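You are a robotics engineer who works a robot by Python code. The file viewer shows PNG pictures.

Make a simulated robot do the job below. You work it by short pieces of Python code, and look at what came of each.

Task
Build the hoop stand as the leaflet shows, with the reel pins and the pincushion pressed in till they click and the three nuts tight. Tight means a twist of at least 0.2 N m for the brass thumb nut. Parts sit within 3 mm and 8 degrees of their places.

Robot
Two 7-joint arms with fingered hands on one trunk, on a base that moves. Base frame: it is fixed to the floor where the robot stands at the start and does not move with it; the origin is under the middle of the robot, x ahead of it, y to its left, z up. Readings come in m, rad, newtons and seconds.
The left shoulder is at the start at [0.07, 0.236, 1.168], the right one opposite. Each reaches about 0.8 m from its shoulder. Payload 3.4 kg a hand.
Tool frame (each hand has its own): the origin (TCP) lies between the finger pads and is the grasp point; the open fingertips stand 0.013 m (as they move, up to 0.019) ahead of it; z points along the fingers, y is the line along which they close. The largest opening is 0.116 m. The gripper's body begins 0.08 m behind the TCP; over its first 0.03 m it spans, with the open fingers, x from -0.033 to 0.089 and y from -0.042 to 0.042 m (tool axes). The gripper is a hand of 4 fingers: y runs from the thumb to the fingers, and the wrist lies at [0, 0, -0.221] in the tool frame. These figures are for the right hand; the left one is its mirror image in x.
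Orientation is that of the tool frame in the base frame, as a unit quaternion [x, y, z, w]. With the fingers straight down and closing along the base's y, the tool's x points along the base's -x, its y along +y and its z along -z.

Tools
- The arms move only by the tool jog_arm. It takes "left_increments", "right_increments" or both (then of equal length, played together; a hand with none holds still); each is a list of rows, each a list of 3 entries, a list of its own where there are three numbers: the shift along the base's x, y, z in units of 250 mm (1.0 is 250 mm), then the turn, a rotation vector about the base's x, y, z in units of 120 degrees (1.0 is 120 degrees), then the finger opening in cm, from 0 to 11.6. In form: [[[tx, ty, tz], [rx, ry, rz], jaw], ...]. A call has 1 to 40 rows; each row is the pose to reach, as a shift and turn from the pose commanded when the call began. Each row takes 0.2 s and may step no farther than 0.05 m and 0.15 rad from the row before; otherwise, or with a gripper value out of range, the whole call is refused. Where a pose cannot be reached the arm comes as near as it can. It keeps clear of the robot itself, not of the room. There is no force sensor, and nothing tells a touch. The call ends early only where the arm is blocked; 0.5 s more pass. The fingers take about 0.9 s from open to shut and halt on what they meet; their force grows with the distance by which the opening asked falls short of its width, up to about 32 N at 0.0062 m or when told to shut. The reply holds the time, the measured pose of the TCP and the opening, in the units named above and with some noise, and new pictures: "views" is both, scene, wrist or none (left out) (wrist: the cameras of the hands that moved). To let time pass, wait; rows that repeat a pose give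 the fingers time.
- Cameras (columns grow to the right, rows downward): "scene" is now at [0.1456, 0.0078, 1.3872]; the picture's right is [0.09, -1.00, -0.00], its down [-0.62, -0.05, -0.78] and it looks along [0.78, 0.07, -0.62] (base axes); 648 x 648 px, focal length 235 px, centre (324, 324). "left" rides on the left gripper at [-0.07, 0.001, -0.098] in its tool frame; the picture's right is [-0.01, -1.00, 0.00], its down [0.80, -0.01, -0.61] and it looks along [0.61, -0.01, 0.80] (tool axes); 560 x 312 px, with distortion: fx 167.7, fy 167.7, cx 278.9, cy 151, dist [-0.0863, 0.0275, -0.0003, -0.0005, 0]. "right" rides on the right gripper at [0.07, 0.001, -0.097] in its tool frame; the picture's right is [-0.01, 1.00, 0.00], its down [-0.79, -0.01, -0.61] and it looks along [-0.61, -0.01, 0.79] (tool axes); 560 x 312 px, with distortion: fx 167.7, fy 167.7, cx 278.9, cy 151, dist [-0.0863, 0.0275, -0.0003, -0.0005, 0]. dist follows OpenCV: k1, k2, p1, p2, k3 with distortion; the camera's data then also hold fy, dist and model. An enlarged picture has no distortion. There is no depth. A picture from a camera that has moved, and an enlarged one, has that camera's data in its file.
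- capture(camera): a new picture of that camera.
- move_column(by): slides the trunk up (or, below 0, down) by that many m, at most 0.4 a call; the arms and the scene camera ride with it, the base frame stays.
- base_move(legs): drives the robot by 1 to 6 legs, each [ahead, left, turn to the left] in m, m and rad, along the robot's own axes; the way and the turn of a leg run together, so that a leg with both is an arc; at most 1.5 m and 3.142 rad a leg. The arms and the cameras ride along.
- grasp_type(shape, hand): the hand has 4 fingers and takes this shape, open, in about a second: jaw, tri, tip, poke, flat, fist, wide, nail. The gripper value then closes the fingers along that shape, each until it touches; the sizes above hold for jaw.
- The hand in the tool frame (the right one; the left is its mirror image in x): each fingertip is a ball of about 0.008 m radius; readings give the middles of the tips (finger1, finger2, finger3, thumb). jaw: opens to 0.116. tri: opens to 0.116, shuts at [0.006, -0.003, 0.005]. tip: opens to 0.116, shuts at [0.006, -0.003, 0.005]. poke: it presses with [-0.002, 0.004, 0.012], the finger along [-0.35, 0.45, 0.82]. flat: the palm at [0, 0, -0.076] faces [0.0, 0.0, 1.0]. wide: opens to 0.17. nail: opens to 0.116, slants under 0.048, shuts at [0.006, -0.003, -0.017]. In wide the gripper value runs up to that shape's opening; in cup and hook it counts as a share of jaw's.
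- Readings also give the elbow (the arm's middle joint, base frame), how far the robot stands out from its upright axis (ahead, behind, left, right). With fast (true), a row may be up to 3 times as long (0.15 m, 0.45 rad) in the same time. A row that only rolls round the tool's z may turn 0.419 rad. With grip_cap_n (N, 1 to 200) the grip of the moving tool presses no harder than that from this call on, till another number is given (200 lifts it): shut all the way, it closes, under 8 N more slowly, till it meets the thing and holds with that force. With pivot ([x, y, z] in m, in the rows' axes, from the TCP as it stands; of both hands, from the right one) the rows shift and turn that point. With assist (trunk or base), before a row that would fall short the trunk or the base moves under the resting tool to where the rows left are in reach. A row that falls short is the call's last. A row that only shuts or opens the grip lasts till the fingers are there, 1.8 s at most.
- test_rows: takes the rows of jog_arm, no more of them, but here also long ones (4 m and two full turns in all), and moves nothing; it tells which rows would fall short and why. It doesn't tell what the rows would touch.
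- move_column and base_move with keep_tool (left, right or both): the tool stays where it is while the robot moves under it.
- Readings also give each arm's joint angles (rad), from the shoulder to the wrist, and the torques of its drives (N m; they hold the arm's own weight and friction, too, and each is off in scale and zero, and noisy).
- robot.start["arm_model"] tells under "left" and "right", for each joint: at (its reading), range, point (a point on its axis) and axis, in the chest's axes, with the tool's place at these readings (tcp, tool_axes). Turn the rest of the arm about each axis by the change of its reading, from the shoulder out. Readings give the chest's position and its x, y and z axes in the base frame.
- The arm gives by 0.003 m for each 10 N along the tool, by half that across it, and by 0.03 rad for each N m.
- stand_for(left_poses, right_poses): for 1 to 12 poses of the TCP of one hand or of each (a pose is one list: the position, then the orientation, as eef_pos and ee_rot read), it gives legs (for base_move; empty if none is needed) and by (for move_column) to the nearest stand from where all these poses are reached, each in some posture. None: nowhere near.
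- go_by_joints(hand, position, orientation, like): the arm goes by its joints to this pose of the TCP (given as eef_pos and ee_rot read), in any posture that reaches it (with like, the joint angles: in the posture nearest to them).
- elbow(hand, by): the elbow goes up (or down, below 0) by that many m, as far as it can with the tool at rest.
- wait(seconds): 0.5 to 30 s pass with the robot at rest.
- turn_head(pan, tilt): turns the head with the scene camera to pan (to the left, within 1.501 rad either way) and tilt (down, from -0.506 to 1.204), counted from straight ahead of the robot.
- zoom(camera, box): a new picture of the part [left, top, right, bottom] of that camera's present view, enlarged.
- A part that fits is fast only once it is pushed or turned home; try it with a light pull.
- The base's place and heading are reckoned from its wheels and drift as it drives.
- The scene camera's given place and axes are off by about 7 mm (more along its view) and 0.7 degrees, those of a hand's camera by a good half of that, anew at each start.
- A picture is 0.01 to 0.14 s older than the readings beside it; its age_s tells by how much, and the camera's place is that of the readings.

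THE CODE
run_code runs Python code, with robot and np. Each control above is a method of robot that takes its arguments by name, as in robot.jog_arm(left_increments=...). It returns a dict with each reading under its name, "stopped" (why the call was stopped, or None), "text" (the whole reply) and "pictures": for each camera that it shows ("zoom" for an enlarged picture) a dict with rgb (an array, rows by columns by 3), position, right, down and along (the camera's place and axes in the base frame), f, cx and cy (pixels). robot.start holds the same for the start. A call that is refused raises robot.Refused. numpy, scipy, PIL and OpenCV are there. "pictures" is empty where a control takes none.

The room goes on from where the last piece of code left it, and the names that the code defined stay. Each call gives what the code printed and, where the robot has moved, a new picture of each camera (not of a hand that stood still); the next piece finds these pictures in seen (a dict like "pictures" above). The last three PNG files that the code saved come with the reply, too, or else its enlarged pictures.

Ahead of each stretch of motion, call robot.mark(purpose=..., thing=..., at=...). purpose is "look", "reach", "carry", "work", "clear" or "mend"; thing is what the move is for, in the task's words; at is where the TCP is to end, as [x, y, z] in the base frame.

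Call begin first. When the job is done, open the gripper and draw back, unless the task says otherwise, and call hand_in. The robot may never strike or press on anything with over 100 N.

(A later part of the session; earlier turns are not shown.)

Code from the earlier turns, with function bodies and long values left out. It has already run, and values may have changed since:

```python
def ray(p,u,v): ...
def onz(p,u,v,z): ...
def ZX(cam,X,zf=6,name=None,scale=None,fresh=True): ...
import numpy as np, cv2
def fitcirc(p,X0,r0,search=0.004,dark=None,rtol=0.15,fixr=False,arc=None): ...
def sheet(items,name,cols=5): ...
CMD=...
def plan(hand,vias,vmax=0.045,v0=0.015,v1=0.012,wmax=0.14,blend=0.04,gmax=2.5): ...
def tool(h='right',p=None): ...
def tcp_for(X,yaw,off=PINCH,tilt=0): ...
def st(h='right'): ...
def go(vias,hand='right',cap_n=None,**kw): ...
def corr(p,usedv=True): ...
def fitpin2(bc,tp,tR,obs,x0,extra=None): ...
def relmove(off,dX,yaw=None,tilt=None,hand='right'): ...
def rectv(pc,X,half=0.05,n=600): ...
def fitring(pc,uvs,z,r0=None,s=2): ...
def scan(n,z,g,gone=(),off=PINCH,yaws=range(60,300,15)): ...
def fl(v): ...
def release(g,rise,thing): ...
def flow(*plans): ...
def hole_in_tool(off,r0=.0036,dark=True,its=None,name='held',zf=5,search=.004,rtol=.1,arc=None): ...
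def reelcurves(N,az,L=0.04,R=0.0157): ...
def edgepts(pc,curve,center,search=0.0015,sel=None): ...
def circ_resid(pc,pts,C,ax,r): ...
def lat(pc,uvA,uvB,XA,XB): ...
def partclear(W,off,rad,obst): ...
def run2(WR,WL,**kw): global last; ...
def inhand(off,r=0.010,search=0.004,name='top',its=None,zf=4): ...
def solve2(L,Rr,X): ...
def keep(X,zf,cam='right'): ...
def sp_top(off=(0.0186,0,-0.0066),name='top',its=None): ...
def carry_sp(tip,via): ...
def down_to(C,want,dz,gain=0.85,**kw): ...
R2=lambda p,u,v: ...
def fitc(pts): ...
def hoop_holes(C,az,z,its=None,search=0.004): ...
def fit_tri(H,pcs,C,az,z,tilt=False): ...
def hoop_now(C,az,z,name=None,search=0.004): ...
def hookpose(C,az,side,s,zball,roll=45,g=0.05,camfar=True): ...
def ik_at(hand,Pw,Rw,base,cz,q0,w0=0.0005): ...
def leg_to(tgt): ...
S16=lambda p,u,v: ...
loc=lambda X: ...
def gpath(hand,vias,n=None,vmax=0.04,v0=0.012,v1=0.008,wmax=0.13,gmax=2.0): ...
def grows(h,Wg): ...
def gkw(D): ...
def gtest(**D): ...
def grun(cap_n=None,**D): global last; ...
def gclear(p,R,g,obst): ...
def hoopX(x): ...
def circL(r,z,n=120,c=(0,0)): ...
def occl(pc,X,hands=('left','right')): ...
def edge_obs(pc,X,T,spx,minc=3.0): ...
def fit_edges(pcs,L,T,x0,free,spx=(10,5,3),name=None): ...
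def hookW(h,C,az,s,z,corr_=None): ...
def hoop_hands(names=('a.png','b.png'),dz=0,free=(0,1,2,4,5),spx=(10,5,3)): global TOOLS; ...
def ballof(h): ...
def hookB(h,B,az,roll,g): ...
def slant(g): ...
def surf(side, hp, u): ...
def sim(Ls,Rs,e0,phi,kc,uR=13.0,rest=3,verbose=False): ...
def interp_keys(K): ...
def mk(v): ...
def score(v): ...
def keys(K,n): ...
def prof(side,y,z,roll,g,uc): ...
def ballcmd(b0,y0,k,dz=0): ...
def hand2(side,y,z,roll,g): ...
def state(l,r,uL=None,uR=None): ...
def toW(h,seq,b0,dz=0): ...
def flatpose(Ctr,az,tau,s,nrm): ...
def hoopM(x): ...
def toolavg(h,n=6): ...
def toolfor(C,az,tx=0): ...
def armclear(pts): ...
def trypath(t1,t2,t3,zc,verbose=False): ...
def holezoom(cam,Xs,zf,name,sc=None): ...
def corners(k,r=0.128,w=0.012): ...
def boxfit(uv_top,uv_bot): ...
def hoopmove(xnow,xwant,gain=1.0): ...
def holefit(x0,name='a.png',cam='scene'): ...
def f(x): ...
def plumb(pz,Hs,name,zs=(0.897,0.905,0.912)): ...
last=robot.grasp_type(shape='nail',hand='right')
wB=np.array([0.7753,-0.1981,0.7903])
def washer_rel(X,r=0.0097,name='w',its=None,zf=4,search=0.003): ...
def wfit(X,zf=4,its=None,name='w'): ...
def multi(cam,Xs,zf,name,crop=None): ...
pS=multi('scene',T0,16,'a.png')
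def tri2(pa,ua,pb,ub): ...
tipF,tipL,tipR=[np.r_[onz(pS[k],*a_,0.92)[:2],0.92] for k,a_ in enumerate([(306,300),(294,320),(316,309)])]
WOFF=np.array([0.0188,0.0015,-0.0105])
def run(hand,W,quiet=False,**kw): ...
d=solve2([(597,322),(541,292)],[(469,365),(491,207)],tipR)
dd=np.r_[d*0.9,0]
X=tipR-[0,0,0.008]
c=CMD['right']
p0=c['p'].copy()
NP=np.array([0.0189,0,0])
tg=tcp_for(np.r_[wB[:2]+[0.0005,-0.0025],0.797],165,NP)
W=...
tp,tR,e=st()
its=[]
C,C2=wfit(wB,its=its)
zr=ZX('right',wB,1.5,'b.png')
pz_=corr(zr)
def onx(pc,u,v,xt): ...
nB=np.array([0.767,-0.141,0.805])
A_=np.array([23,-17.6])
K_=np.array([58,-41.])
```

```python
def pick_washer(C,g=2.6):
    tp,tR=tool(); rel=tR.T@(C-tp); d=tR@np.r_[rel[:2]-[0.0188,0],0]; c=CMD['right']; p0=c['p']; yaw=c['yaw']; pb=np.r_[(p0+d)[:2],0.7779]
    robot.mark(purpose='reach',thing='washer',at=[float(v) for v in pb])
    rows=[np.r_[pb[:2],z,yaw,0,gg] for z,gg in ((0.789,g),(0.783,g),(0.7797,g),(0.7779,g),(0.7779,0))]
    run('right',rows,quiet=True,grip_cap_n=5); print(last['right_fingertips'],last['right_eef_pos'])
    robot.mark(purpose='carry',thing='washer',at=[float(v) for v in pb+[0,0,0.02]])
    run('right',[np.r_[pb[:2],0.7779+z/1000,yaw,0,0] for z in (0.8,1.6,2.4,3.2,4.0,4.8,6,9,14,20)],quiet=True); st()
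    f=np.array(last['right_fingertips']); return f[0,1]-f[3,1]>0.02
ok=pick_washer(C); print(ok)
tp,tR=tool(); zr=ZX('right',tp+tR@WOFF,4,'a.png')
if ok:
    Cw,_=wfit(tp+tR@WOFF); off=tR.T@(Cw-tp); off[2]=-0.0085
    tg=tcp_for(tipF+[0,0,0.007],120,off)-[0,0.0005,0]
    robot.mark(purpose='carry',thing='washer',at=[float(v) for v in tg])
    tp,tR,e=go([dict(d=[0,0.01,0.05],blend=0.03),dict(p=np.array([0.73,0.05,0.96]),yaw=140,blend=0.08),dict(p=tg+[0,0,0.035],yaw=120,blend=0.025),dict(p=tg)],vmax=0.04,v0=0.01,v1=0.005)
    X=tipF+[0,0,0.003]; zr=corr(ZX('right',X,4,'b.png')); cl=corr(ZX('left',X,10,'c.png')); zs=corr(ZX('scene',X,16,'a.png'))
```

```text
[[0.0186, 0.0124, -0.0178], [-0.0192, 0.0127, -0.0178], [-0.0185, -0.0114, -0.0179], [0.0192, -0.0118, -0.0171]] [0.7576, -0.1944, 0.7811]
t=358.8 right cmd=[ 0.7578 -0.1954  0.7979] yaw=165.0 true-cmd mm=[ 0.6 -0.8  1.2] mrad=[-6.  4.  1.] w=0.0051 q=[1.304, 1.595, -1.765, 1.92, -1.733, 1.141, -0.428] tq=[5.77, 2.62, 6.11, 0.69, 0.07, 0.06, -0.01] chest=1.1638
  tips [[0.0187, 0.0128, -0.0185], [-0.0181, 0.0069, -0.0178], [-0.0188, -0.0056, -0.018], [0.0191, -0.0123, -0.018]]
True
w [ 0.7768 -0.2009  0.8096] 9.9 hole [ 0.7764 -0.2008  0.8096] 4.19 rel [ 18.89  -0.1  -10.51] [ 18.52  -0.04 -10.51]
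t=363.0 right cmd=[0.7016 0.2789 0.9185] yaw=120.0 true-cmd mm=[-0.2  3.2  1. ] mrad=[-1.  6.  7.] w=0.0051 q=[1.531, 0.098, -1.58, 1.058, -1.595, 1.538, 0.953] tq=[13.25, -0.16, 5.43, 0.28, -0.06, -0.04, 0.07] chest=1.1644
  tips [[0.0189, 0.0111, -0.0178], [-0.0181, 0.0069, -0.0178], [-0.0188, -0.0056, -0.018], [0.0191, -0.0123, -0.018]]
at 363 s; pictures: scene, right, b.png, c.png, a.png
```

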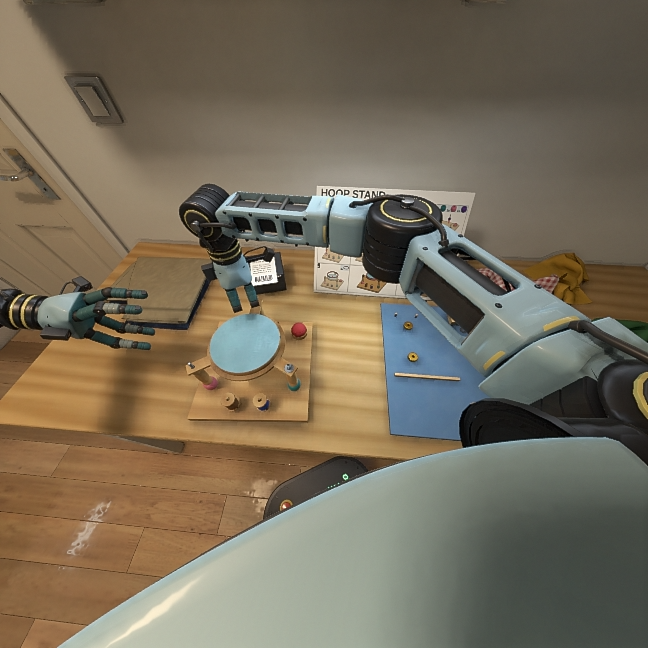

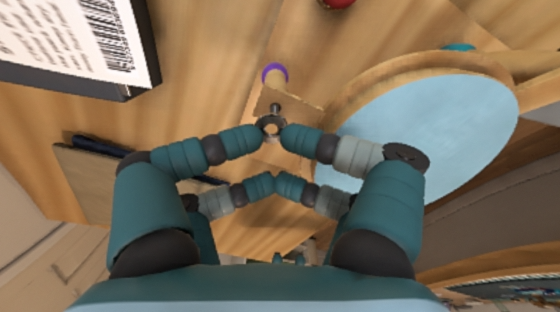

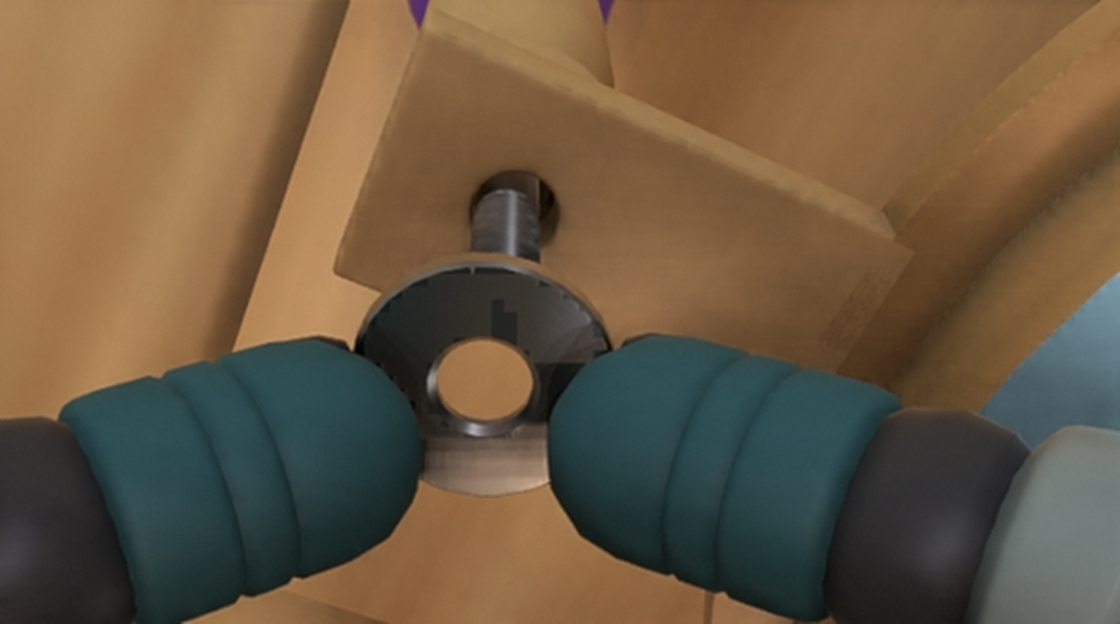

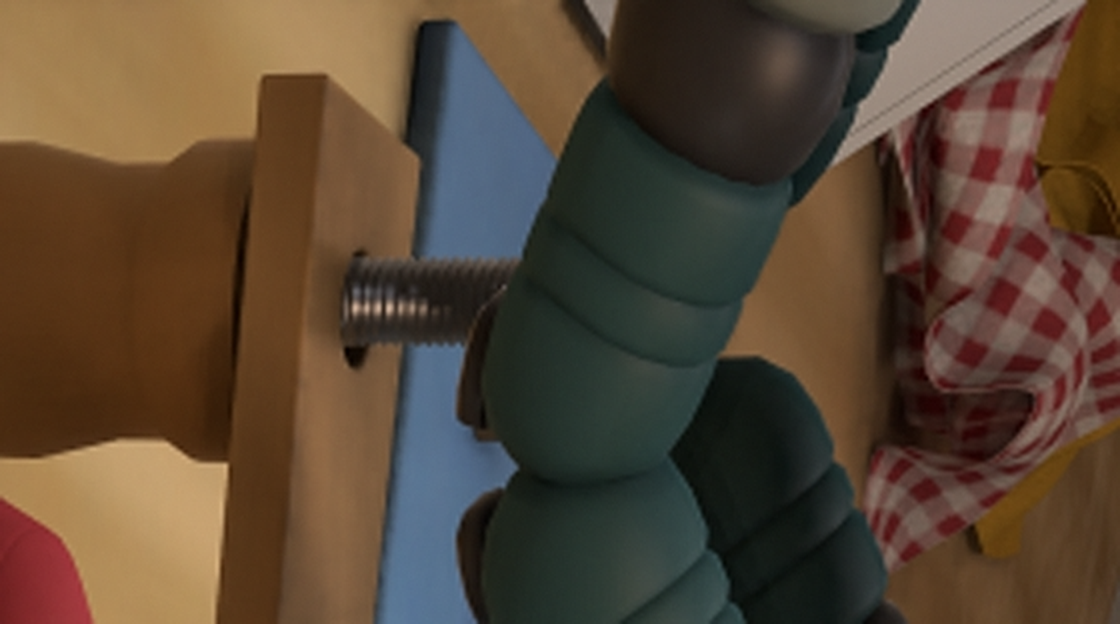

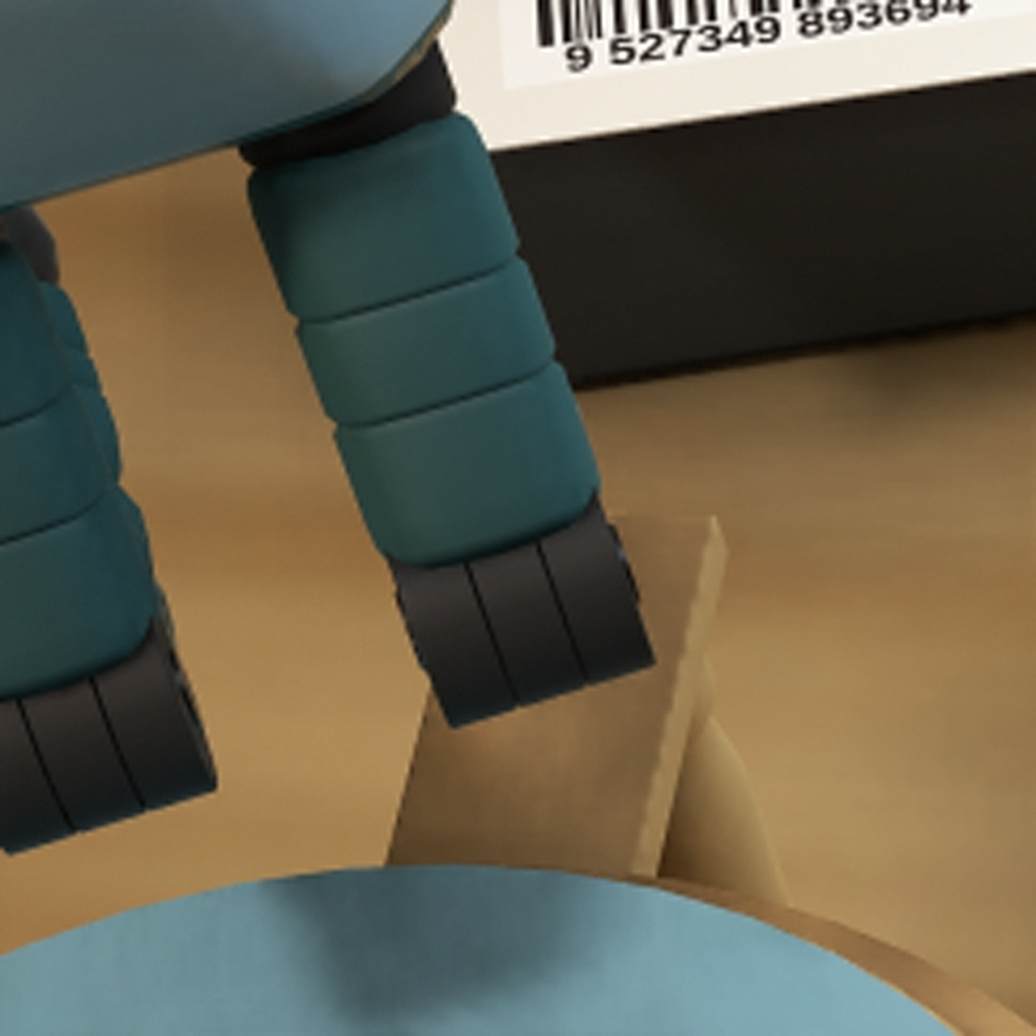

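```python
its=[]
Cw,rw,q,im=fitcirc(zr,tp+tR@np.array([0.0195,0,-0.0095]),0.0098,0.002,None,rtol=0.06); its.append(('w',im)); o=zr['position']; Cs=o+(Cw-o)*0.00985/rw
print('washer',Cw,rw,q,'by size',Cs,tR.T@(Cs-tp))
Ch,rh,q,im=fitcirc(zr,onz(zr,515/2,210/2,0.904),0.004,0.0007,None,rtol=0.08); its.append(('h',im)); print('hole',Ch,rh,q)
Hs,rs,q,im=fitcirc(pS[0],onz(pS[0],337,372,0.904),0.004,0.0007,None,rtol=0.08); its.append(('hs',im)); print('hole scene',Hs,rs,'rod-hole',(tipF-Hs)[:2]*1000)
rod=Ch[:2]+(tipF-Hs)[:2]; print('rod',rod,'move',(rod-Cs[:2])*1000, 'in tool',tR.T@np.r_[rod-Cs[:2],0]*1000)
n1,d1,_=lat(zr,np.array([484,379])/2,np.array([506.5,245])/2,tipF,tipF); print('lateral move',-d1*n1*1000,tR.T@(-d1*n1*1000))
sheet(its,'a.png')
```

```text
washer [0.7112 0.2656 0.9289] 0.009852808510578714 (0.15112810449550765, 0.625) by size [0.7112 0.2655 0.9289] [ 0.0193 -0.     -0.0095]
hole [0.7111 0.2619 0.904 ] 0.004046429890393777 (0.07290521097448152, 0.9027777777777778)
hole scene [0.7105 0.262  0.904 ] 0.0040077181141798535 rod-hole [0.6324 1.0722]
rod [0.7117 0.263 ] move [ 0.4475 -2.5279] in tool [ 2.4067  0.8936 -0.0014]
lateral move [-1.2566 -0.6667  0.    ] [-0.061   1.4212  0.0083]
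at 363 s; pictures: a.png
```

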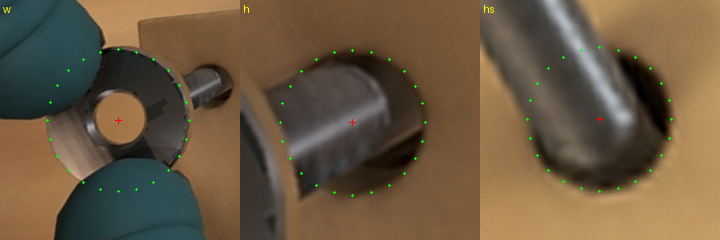

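```python
p0=CMD['right']['p']; dd=tR@np.array([0.0023,0.0012,0]); dd[2]=0
robot.mark(purpose='carry',thing='washer',at=[float(v) for v in p0+dd-[0,0,0.017]])
run('right',[np.r_[p0+dd*f-[0,0,z],120,0,0] for f,z in ((0.6,0.0015),(1,0.0035),(1,0.006),(1,0.0085),(1,0.0115),(1,0.015),(1,0.017))],quiet=True); tp,tR,e=st()
X=tipF-[0,0,0.005]; zr=corr(ZX('right',X,3,'b.png')); cl=corr(ZX('left',X,6,'c.png'))
```

```text
t=365.8 right cmd=[0.7017 0.2763 0.9015] yaw=120.0 true-cmd mm=[-0.5  0.1  0.8] mrad=[1. 6. 7.] w=0.0036 q=[1.504, 0.12, -1.595, 1.087, -1.611, 1.51, 0.96] tq=[13.31, -0.28, 5.53, 0.4, 0.09, 0.04, 0.09] chest=1.1644
  tips [[0.0183, 0.0109, -0.018], [-0.0181, 0.0069, -0.0178], [-0.0188, -0.0056, -0.018], [0.0182, -0.0097, -0.0193]]
at 366 s; pictures: scene, right, b.png, c.png
```

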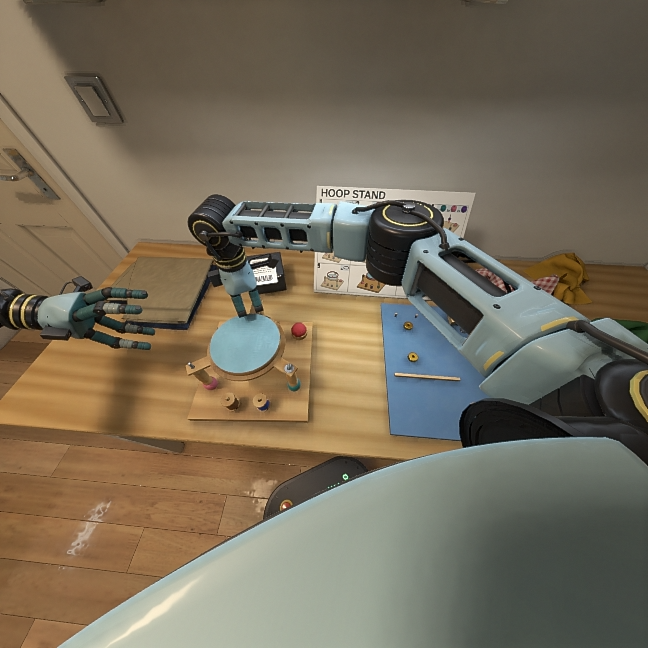

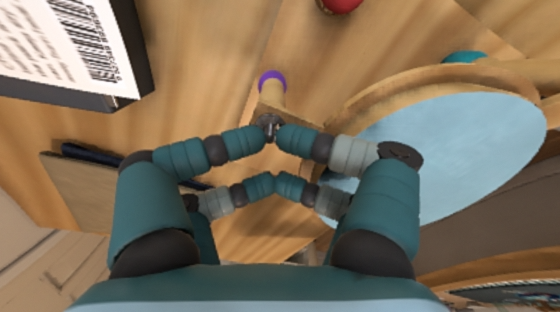

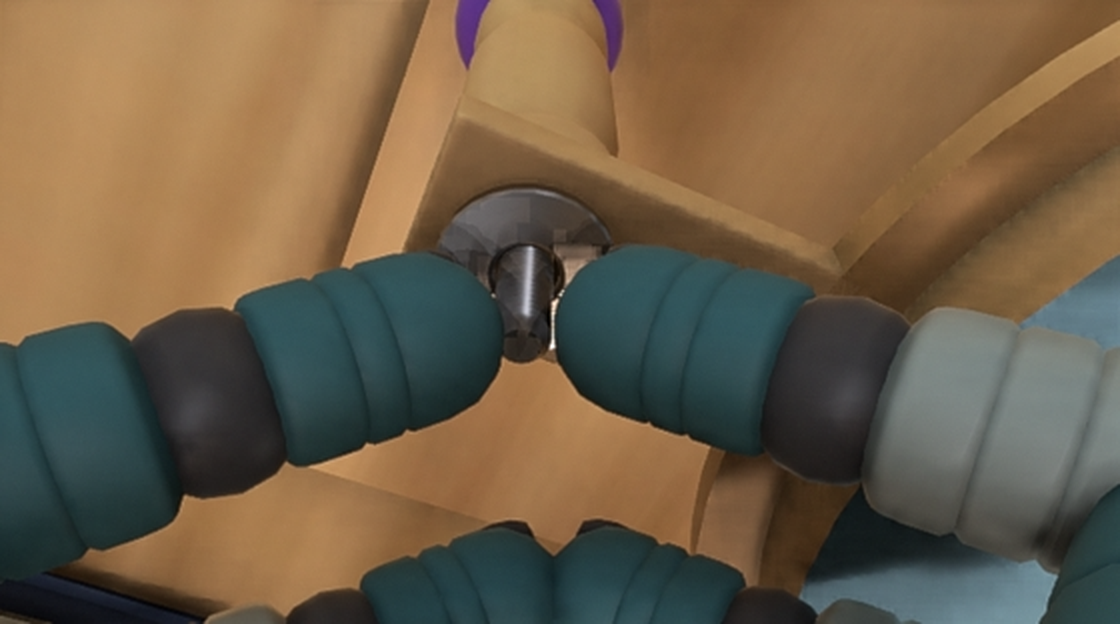

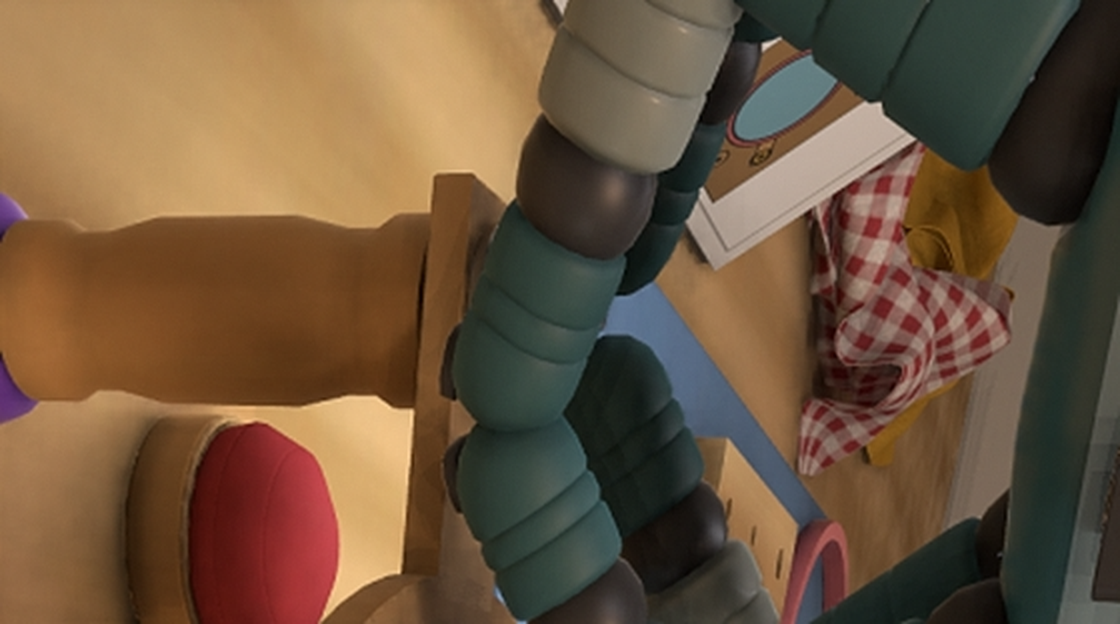

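```python
c=CMD['right']; p0=c['p'].copy()
robot.mark(purpose='clear',thing='washer',at=[float(v) for v in p0+[0,0,0.04]])
run('right',[np.r_[p0,120,0,1.6]],quiet=True)
wC=np.array([0.7765,-0.3007,0.7903])
tg=tcp_for(np.r_[wC[:2],0.797],182,NP)
W=plan('right',[dict(d=[0,0,0.045],blend=0.025),dict(p=np.array([0.73,0.05,0.95]),yaw=140,blend=0.08),dict(p=tg+[0,0,0.05],yaw=182,blend=0.03),dict(p=tg)],v1=0.008)
W[:,5]=np.where(np.arange(len(W))<4,1.6,2.6)
robot.mark(purpose='reach',thing='washer',at=[float(v) for v in tg])
run('right',W,quiet=True); tp,tR,e=st()
its=[]; C,C2=wfit(wC,its=its); sheet(its,'a.png')
ZX('left',tipF-[0,0,0.01],10,'c.png'); zr=ZX('right',wC,1.5,'b.png')
```

```text
t=371.9 right cmd=[ 0.7576 -0.3014  0.797 ] yaw=182.0 true-cmd mm=[-0.6  0.6  1.1] mrad=[-5.  4.  1.] w=0.0262 q=[1.302, 1.798, -1.803, 1.81, -1.635, 1.082, -1.063] tq=[3.0, 2.27, 5.95, 0.34, -0.02, 0.02, 0.05] chest=1.1621
  tips [[0.0193, 0.0208, -0.0162], [-0.019, 0.0212, -0.0171], [-0.0191, -0.0213, -0.0167], [0.0191, -0.0209, -0.0179]]
w [ 0.7748 -0.3009  0.7903] 9.96 hole [ 0.775  -0.3009  0.7903] 3.72 rel [17.73  0.72  7.74] [17.98  0.76  7.73]
at 372 s; pictures: scene, right, a.png, c.png, b.png
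```

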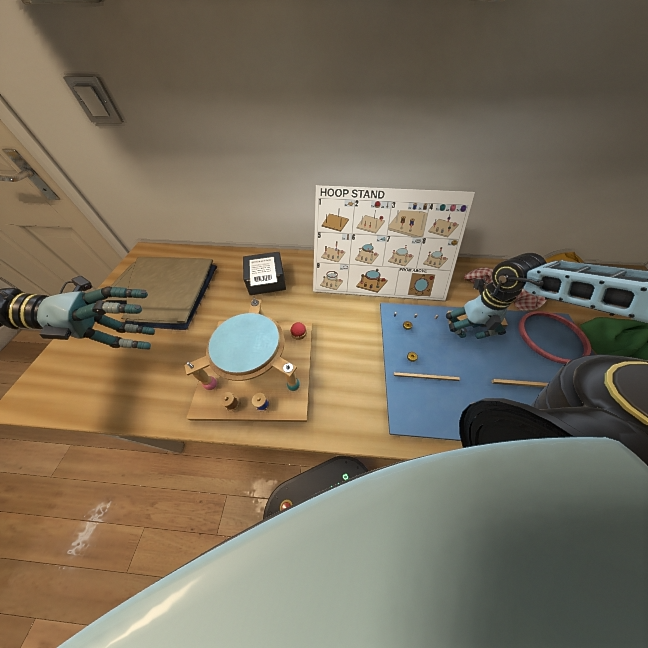

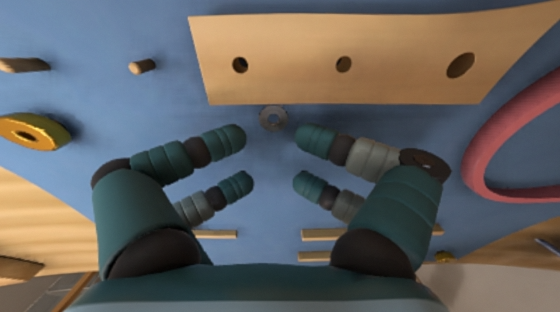

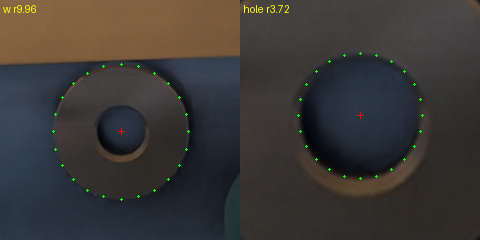

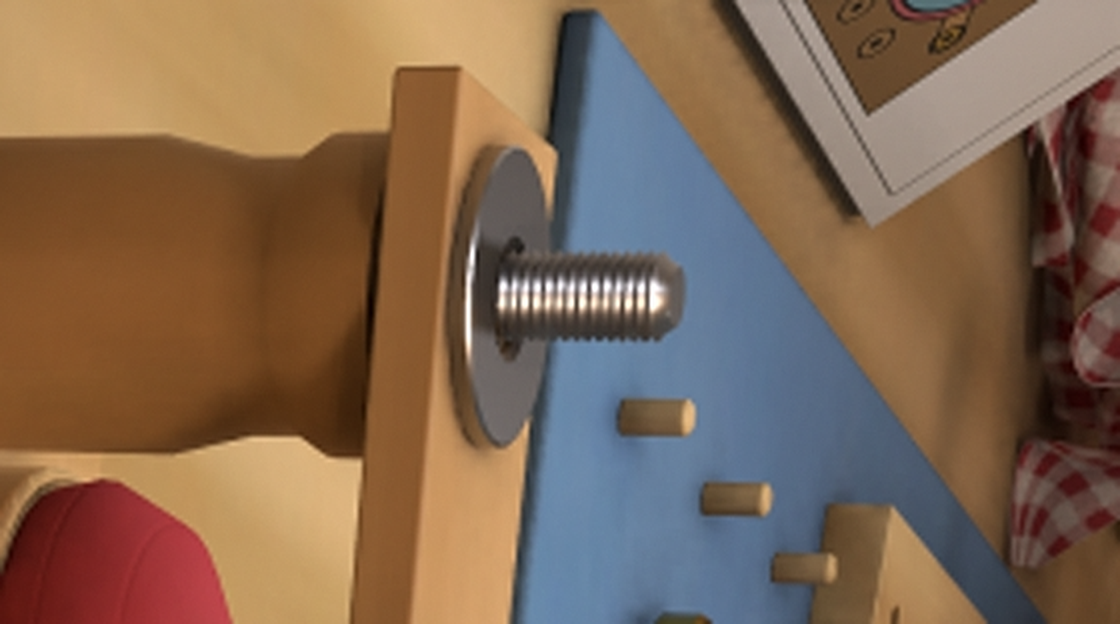

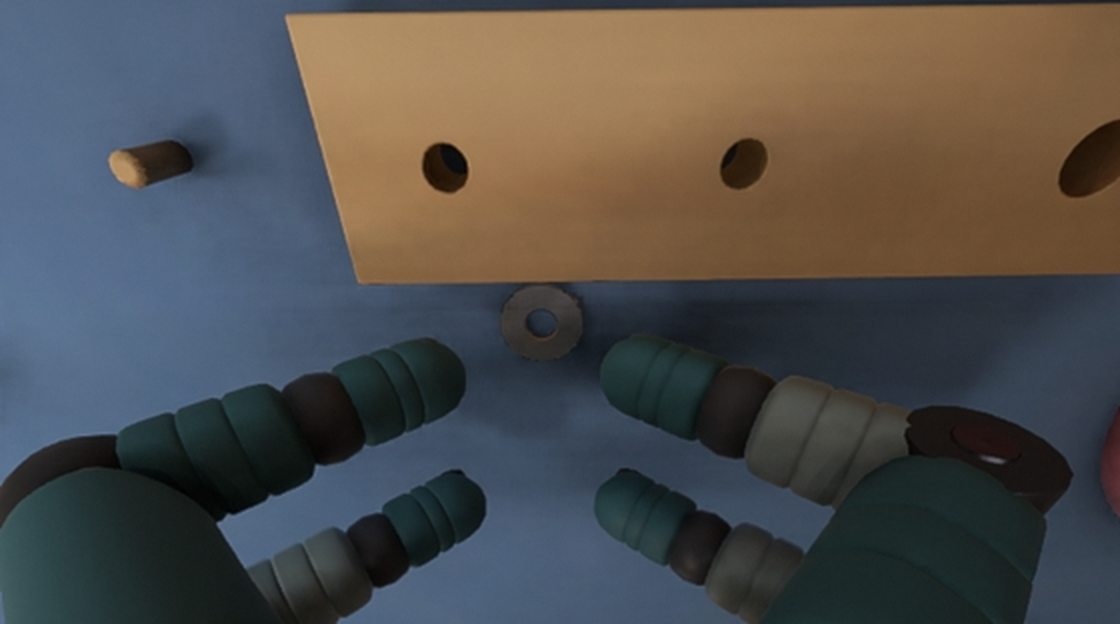

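```python
ok=pick_washer(C); print(ok)
tp,tR=tool(); zr=ZX('right',tp+tR@WOFF,4,'a.png')
if ok:
    Cw,_=wfit(tp+tR@WOFF); off=tR.T@(Cw-tp); off[2]=-0.009
    tg=tcp_for(tipL+[0,0,0.007],186,off)-[0,0.001,0]
    robot.mark(purpose='carry',thing='washer',at=[float(v) for v in tg])
    tp,tR,e=go([dict(d=[0,0.01,0.06],blend=0.03),dict(p=np.array([0.66,-0.04,0.96]),yaw=184,blend=0.08),dict(p=tg+[0,0,0.035],yaw=186,blend=0.025),dict(p=tg)],vmax=0.04,v0=0.01,v1=0.005)
    X=tipL+[0,0,0.003]; zr=corr(ZX('right',X,4,'b.png')); cl=corr(ZX('left',X,8,'c.png'))
```

```text
[[0.0191, 0.0138, -0.0172], [-0.0188, 0.0111, -0.018], [-0.0198, -0.0108, -0.0178], [0.0199, -0.012, -0.0169]] [0.7576, -0.3009, 0.7795]
t=376.3 right cmd=[ 0.7566 -0.3021  0.7979] yaw=182.0 true-cmd mm=[1.1 2.  1.5] mrad=[-6.  3.  2.] w=0.0051 q=[1.285, 1.803, -1.785, 1.815, -1.632, 1.08, -1.065] tq=[3.75, 3.19, 5.95, -0.13, 0.08, 0.03, 0.02] chest=1.164
  tips [[0.0191, 0.0138, -0.0172], [-0.0191, 0.006, -0.0187], [-0.0191, -0.0055, -0.0185], [0.0199, -0.012, -0.0169]]
True
w [ 0.7768 -0.3001  0.8099] 9.98 hole [ 0.7771 -0.3001  0.8099] 3.38 rel [ 19.13   0.71 -10.51] [ 19.39   0.76 -10.51]
t=382.2 right cmd=[0.5096 0.3417 0.918 ] yaw=186.0 true-cmd mm=[1.4 0.6 0.9] mrad=[-4.  3.  3.] w=0.004 q=[1.517, -0.216, -1.59, 1.194, -1.616, 1.543, 0.257] tq=[10.93, -0.44, 5.98, 0.66, 0.01, -0.01, 0.02] chest=1.1661
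  tips [[0.0191, 0.0138, -0.0172], [-0.0191, 0.006, -0.0187], [-0.0191, -0.0055, -0.0185], [0.0185, -0.0105, -0.017]]
at 382 s; pictures: scene, right, a.png, b.png, c.png
```

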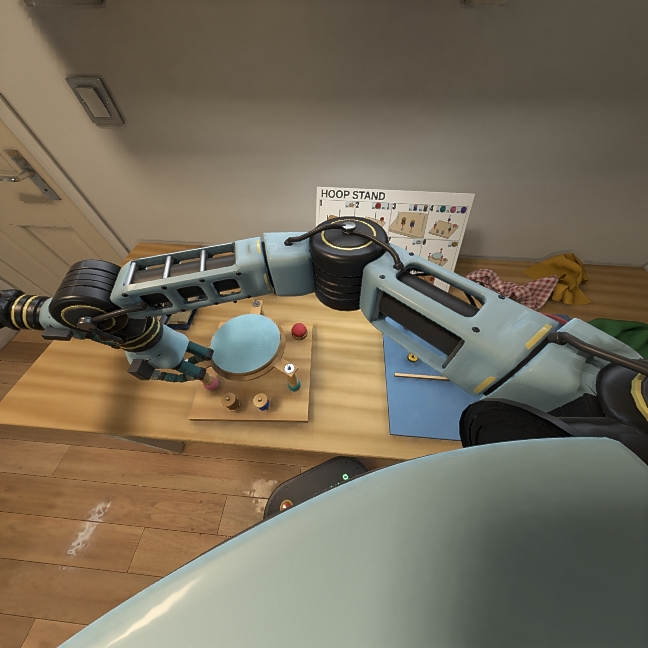

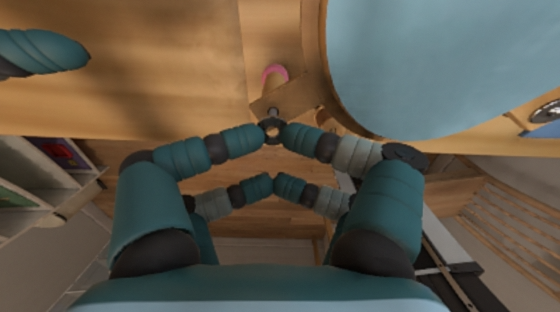

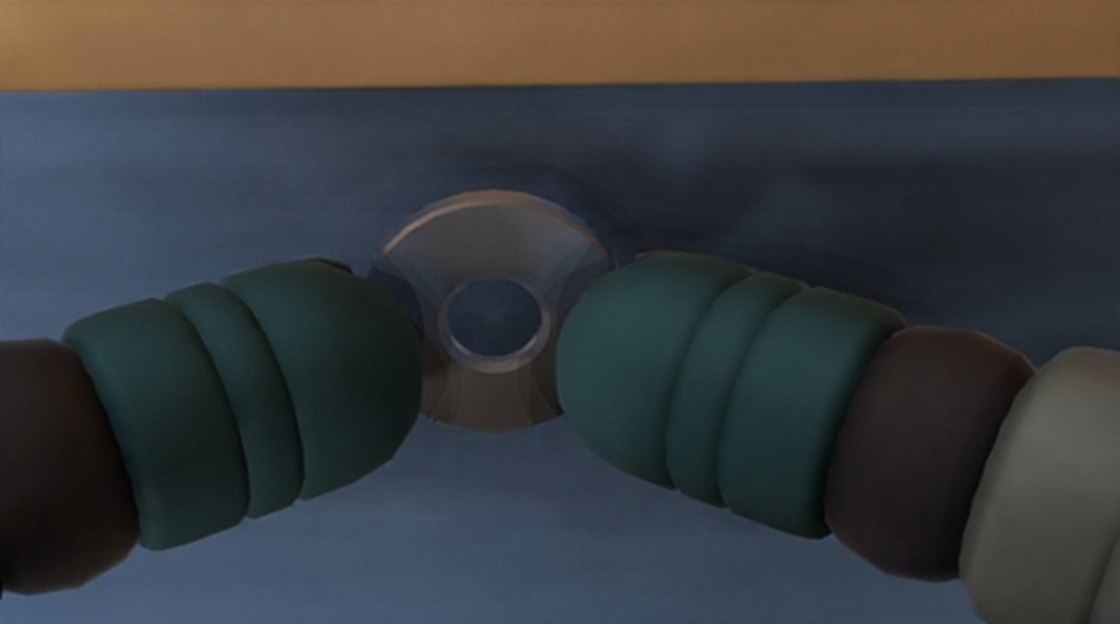

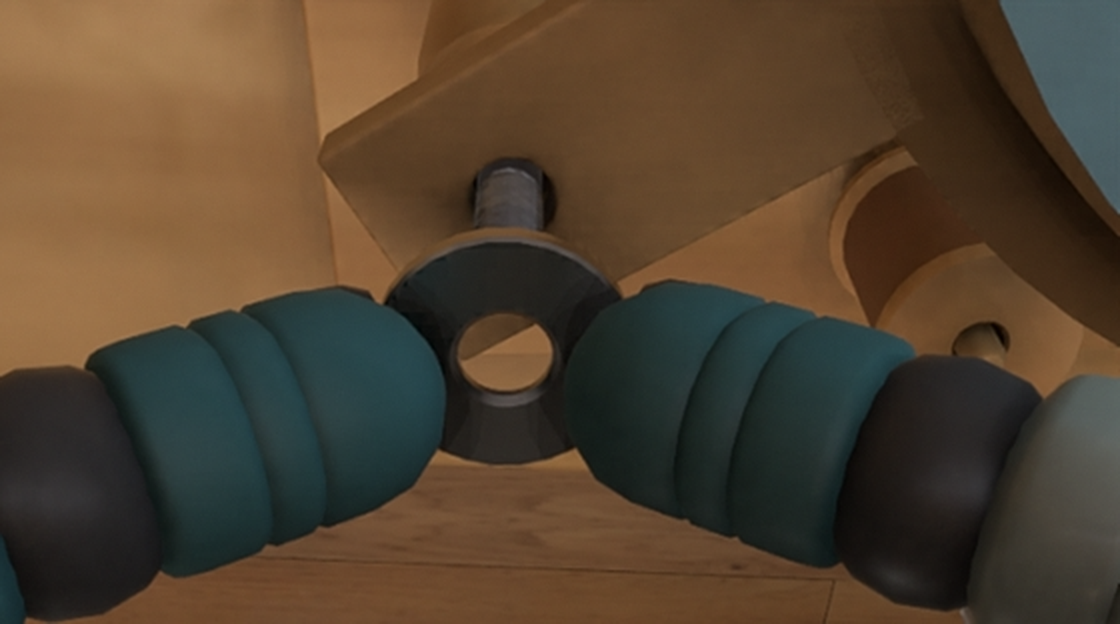

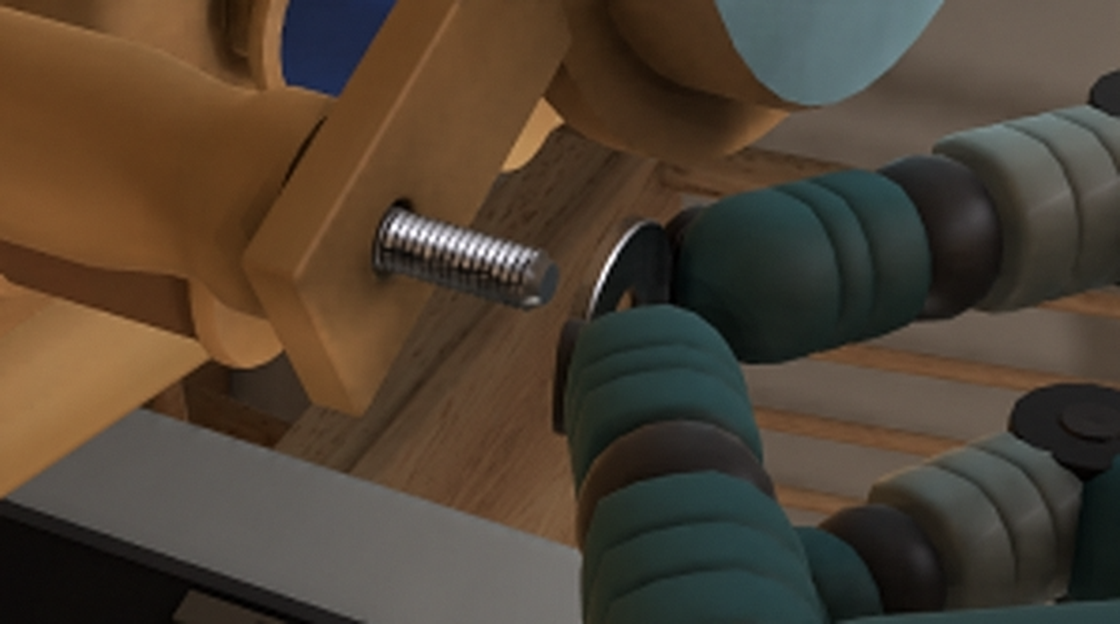

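```python
n1,d1,o1=lat(cl,np.array([650,221.5])/2,np.array([547,281])/2,tipL,tipL); print('left extreme',d1*1000,n1,o1)
d1=d1-np.sign(d1)*0.0099
n2,d2,o2=lat(zr,np.array([504,352])/2,np.array([509,215])/2,tipL,tipL)
dxy=-np.linalg.solve(np.array([n1[:2],n2[:2]]),[d1,d2]); print(d1*1000,d2*1000,dxy*1000)
Cw,rw,q,im=fitcirc(zr,tp+tR@np.array([0.0185,0.001,-0.0105]),0.0098,0.002,None,rtol=0.06); o=zr['position']; Cs=o+(Cw-o)*0.00985/rw; print(Cs,rw)
Ch,rh,q,im=fitcirc(zr,onz(zr,513/2,196/2,0.904),0.004,0.0007,None,rtol=0.08); Hs,rs,q,im=fitcirc(pS[1],onz(pS[1],356,376,0.904),0.004,0.0007,None,rtol=0.08)
print(Ch,Hs,(Ch[:2]+(tipL-Hs)[:2]-Cs[:2])*1000)
```

```text
left extreme 7.771838050220255 [ 0.903  -0.4297  0.    ] [array([0.5365, 0.3403, 0.9253]), array([0.5295, 0.3437, 0.9172])]
-2.128161949779745 0.03438039754740406 [2.4233 0.1396]
[0.5278 0.3441 0.9269] 0.009582024494147584
[0.5306 0.344  0.904 ] [0.5285 0.3435 0.904 ] [3.0166 0.473 ]
at 382 s; pictures: none, as the robot has not moved
```

```python
p0=CMD['right']['p']; dd=np.array([0.0022,0.0002,0])
robot.mark(purpose='carry',thing='washer',at=[float(v) for v in p0+dd-[0,0,0.019]])
run('right',[np.r_[p0+dd*f-[0,0,z],186,0,0] for f,z in ((0.6,0.001),(1,0.003),(1,0.0055),(1,0.008),(1,0.0115),(1,0.016),(1,0.019))],quiet=True); tp,tR,e=st()
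X=tipL-[0,0,0.006]; zr=corr(ZX('right',X,4,'b.png')); cl=corr(ZX('left',X,8,'c.png'))
```

```text
t=384.0 right cmd=[0.5118 0.3419 0.899 ] yaw=186.0 true-cmd mm=[0.7 1.1 1.6] mrad=[-3.  3.  3.] w=0.004 q=[1.485, -0.218, -1.618, 1.176, -1.635, 1.511, 0.244] tq=[10.85, -0.66, 5.59, 0.51, -0.08, -0.1, 0.02] chest=1.1661
  tips [[0.0191, 0.0138, -0.0172], [-0.0191, 0.006, -0.0187], [-0.0191, -0.0055, -0.0185], [0.0185, -0.0105, -0.017]]
at 384 s; pictures: scene, right, b.png, c.png
```

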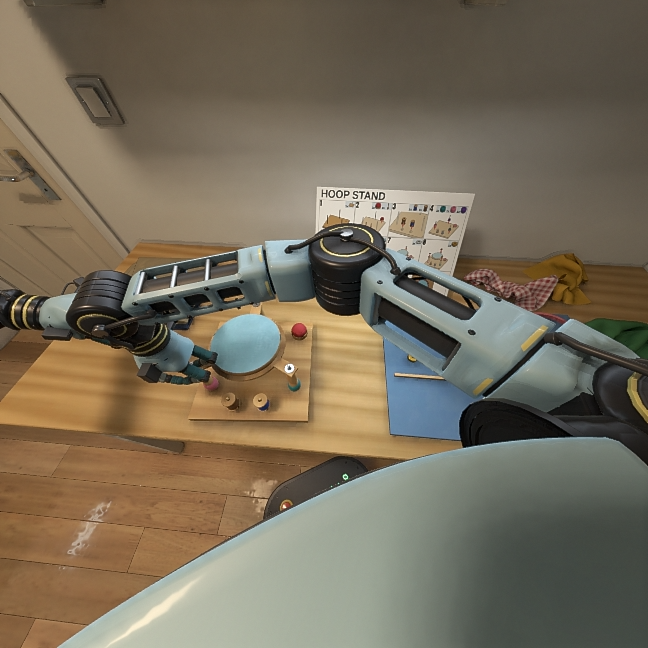

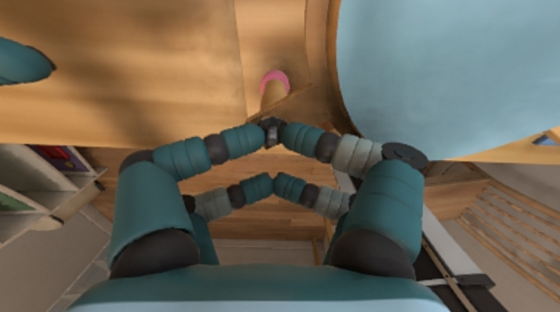

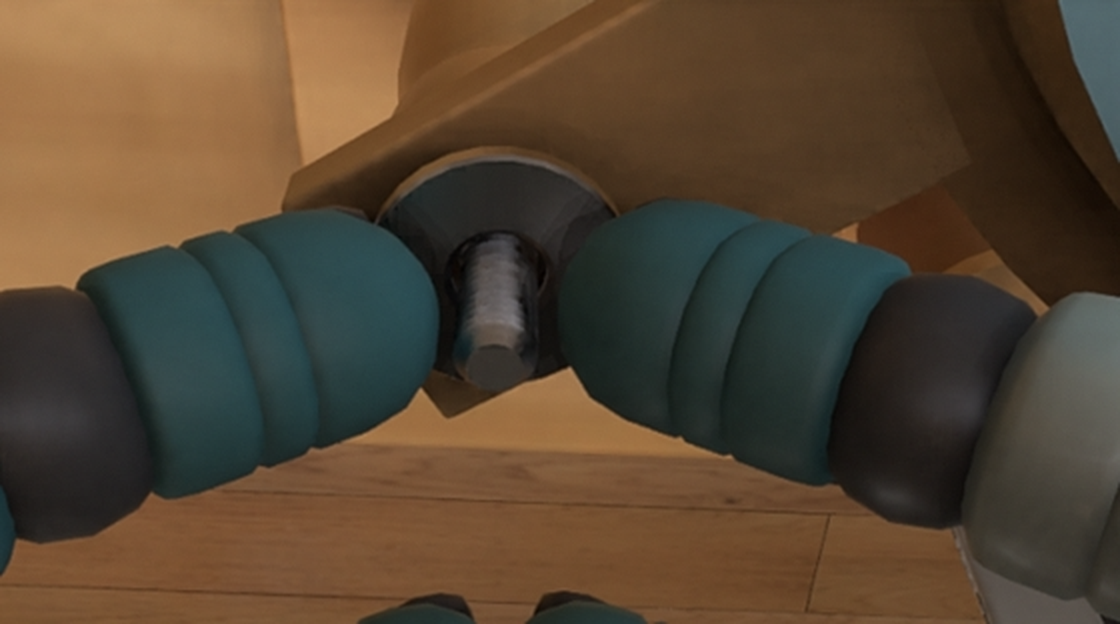

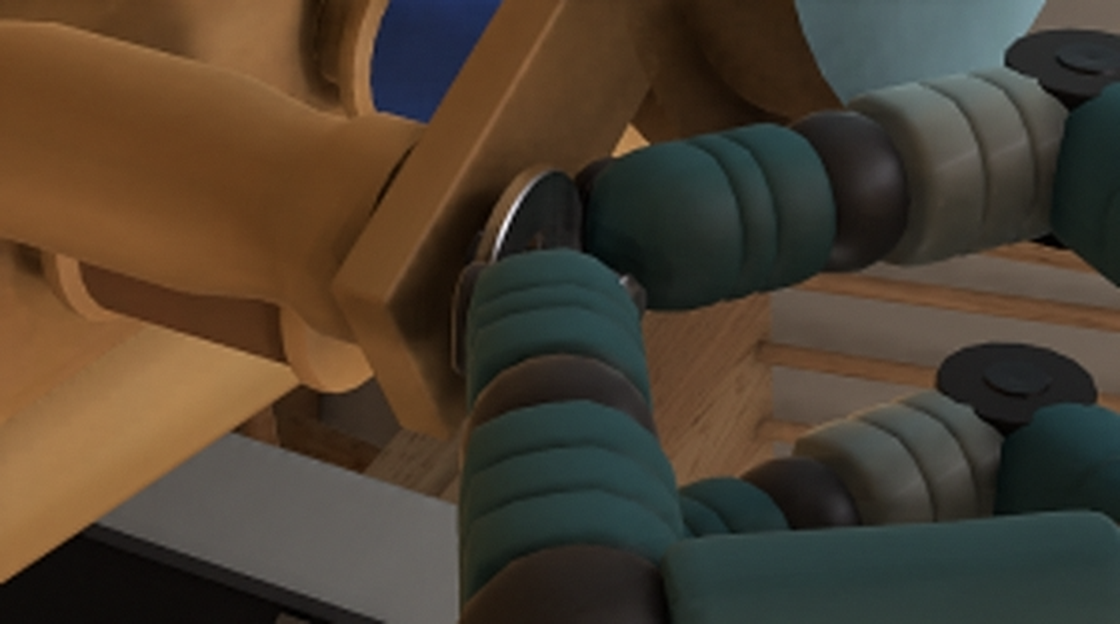

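```python
c=CMD['right']; p0=c['p'].copy()
robot.mark(purpose='clear',thing='washer',at=[float(v) for v in p0+[0,0,0.04]])
run('right',[np.r_[p0,186,0,2.0]],quiet=True)
nA=np.array([0.668,-0.1465,0.805]); tg=np.r_[nA[:2],0.86]
robot.mark(purpose='reach',thing='nut',at=[float(v) for v in tg])
W=plan('right',[dict(d=[0,0,0.05],blend=0.025),dict(p=np.array([0.60,0.16,0.97]),yaw=215,blend=0.06),dict(p=np.array([0.665,-0.06,0.94]),yaw=265,blend=0.06),dict(p=tg,yaw=280)])
W[:,5]=np.clip(2.0+0.8*(np.arange(len(W))-len(W)+13),2.0,11.6)
run('right',W,quiet=True)
last=robot.grasp_type(shape='jaw',hand='right'); CMD['right']['g']=11.6; tp,tR,e=st()
zr=corr(ZX('right',nA,5,'b.png')); zs=corr(ZX('scene',nA,20,'c.png'))
pW=multi('scene',np.array([tipF,tipL,tipR])-[0,0,0.01],16,'a.png')
```

```text
t=390.9 right cmd=[ 0.668  -0.1465  0.86  ] yaw=280.0 true-cmd mm=[2.  1.5 0.1] mrad=[-8. -2.  7.] w=0.1159 q=[1.279, 1.737, -1.606, 2.375, -1.78, 1.318, -2.133] tq=[4.01, 1.95, 5.13, 1.18, 0.01, -0.01, 0.02] chest=1.1616
  tips [[0.0188, 0.0661, 0.0046], [-0.0194, 0.0657, 0.0049], [-0.0192, -0.0656, 0.0052], [0.019, -0.0668, 0.0054]]
scene 321.5 299.9
scene 311.5 314.6
scene 331.3 308.4
at 391 s; pictures: scene, right, b.png, c.png, a.png
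```

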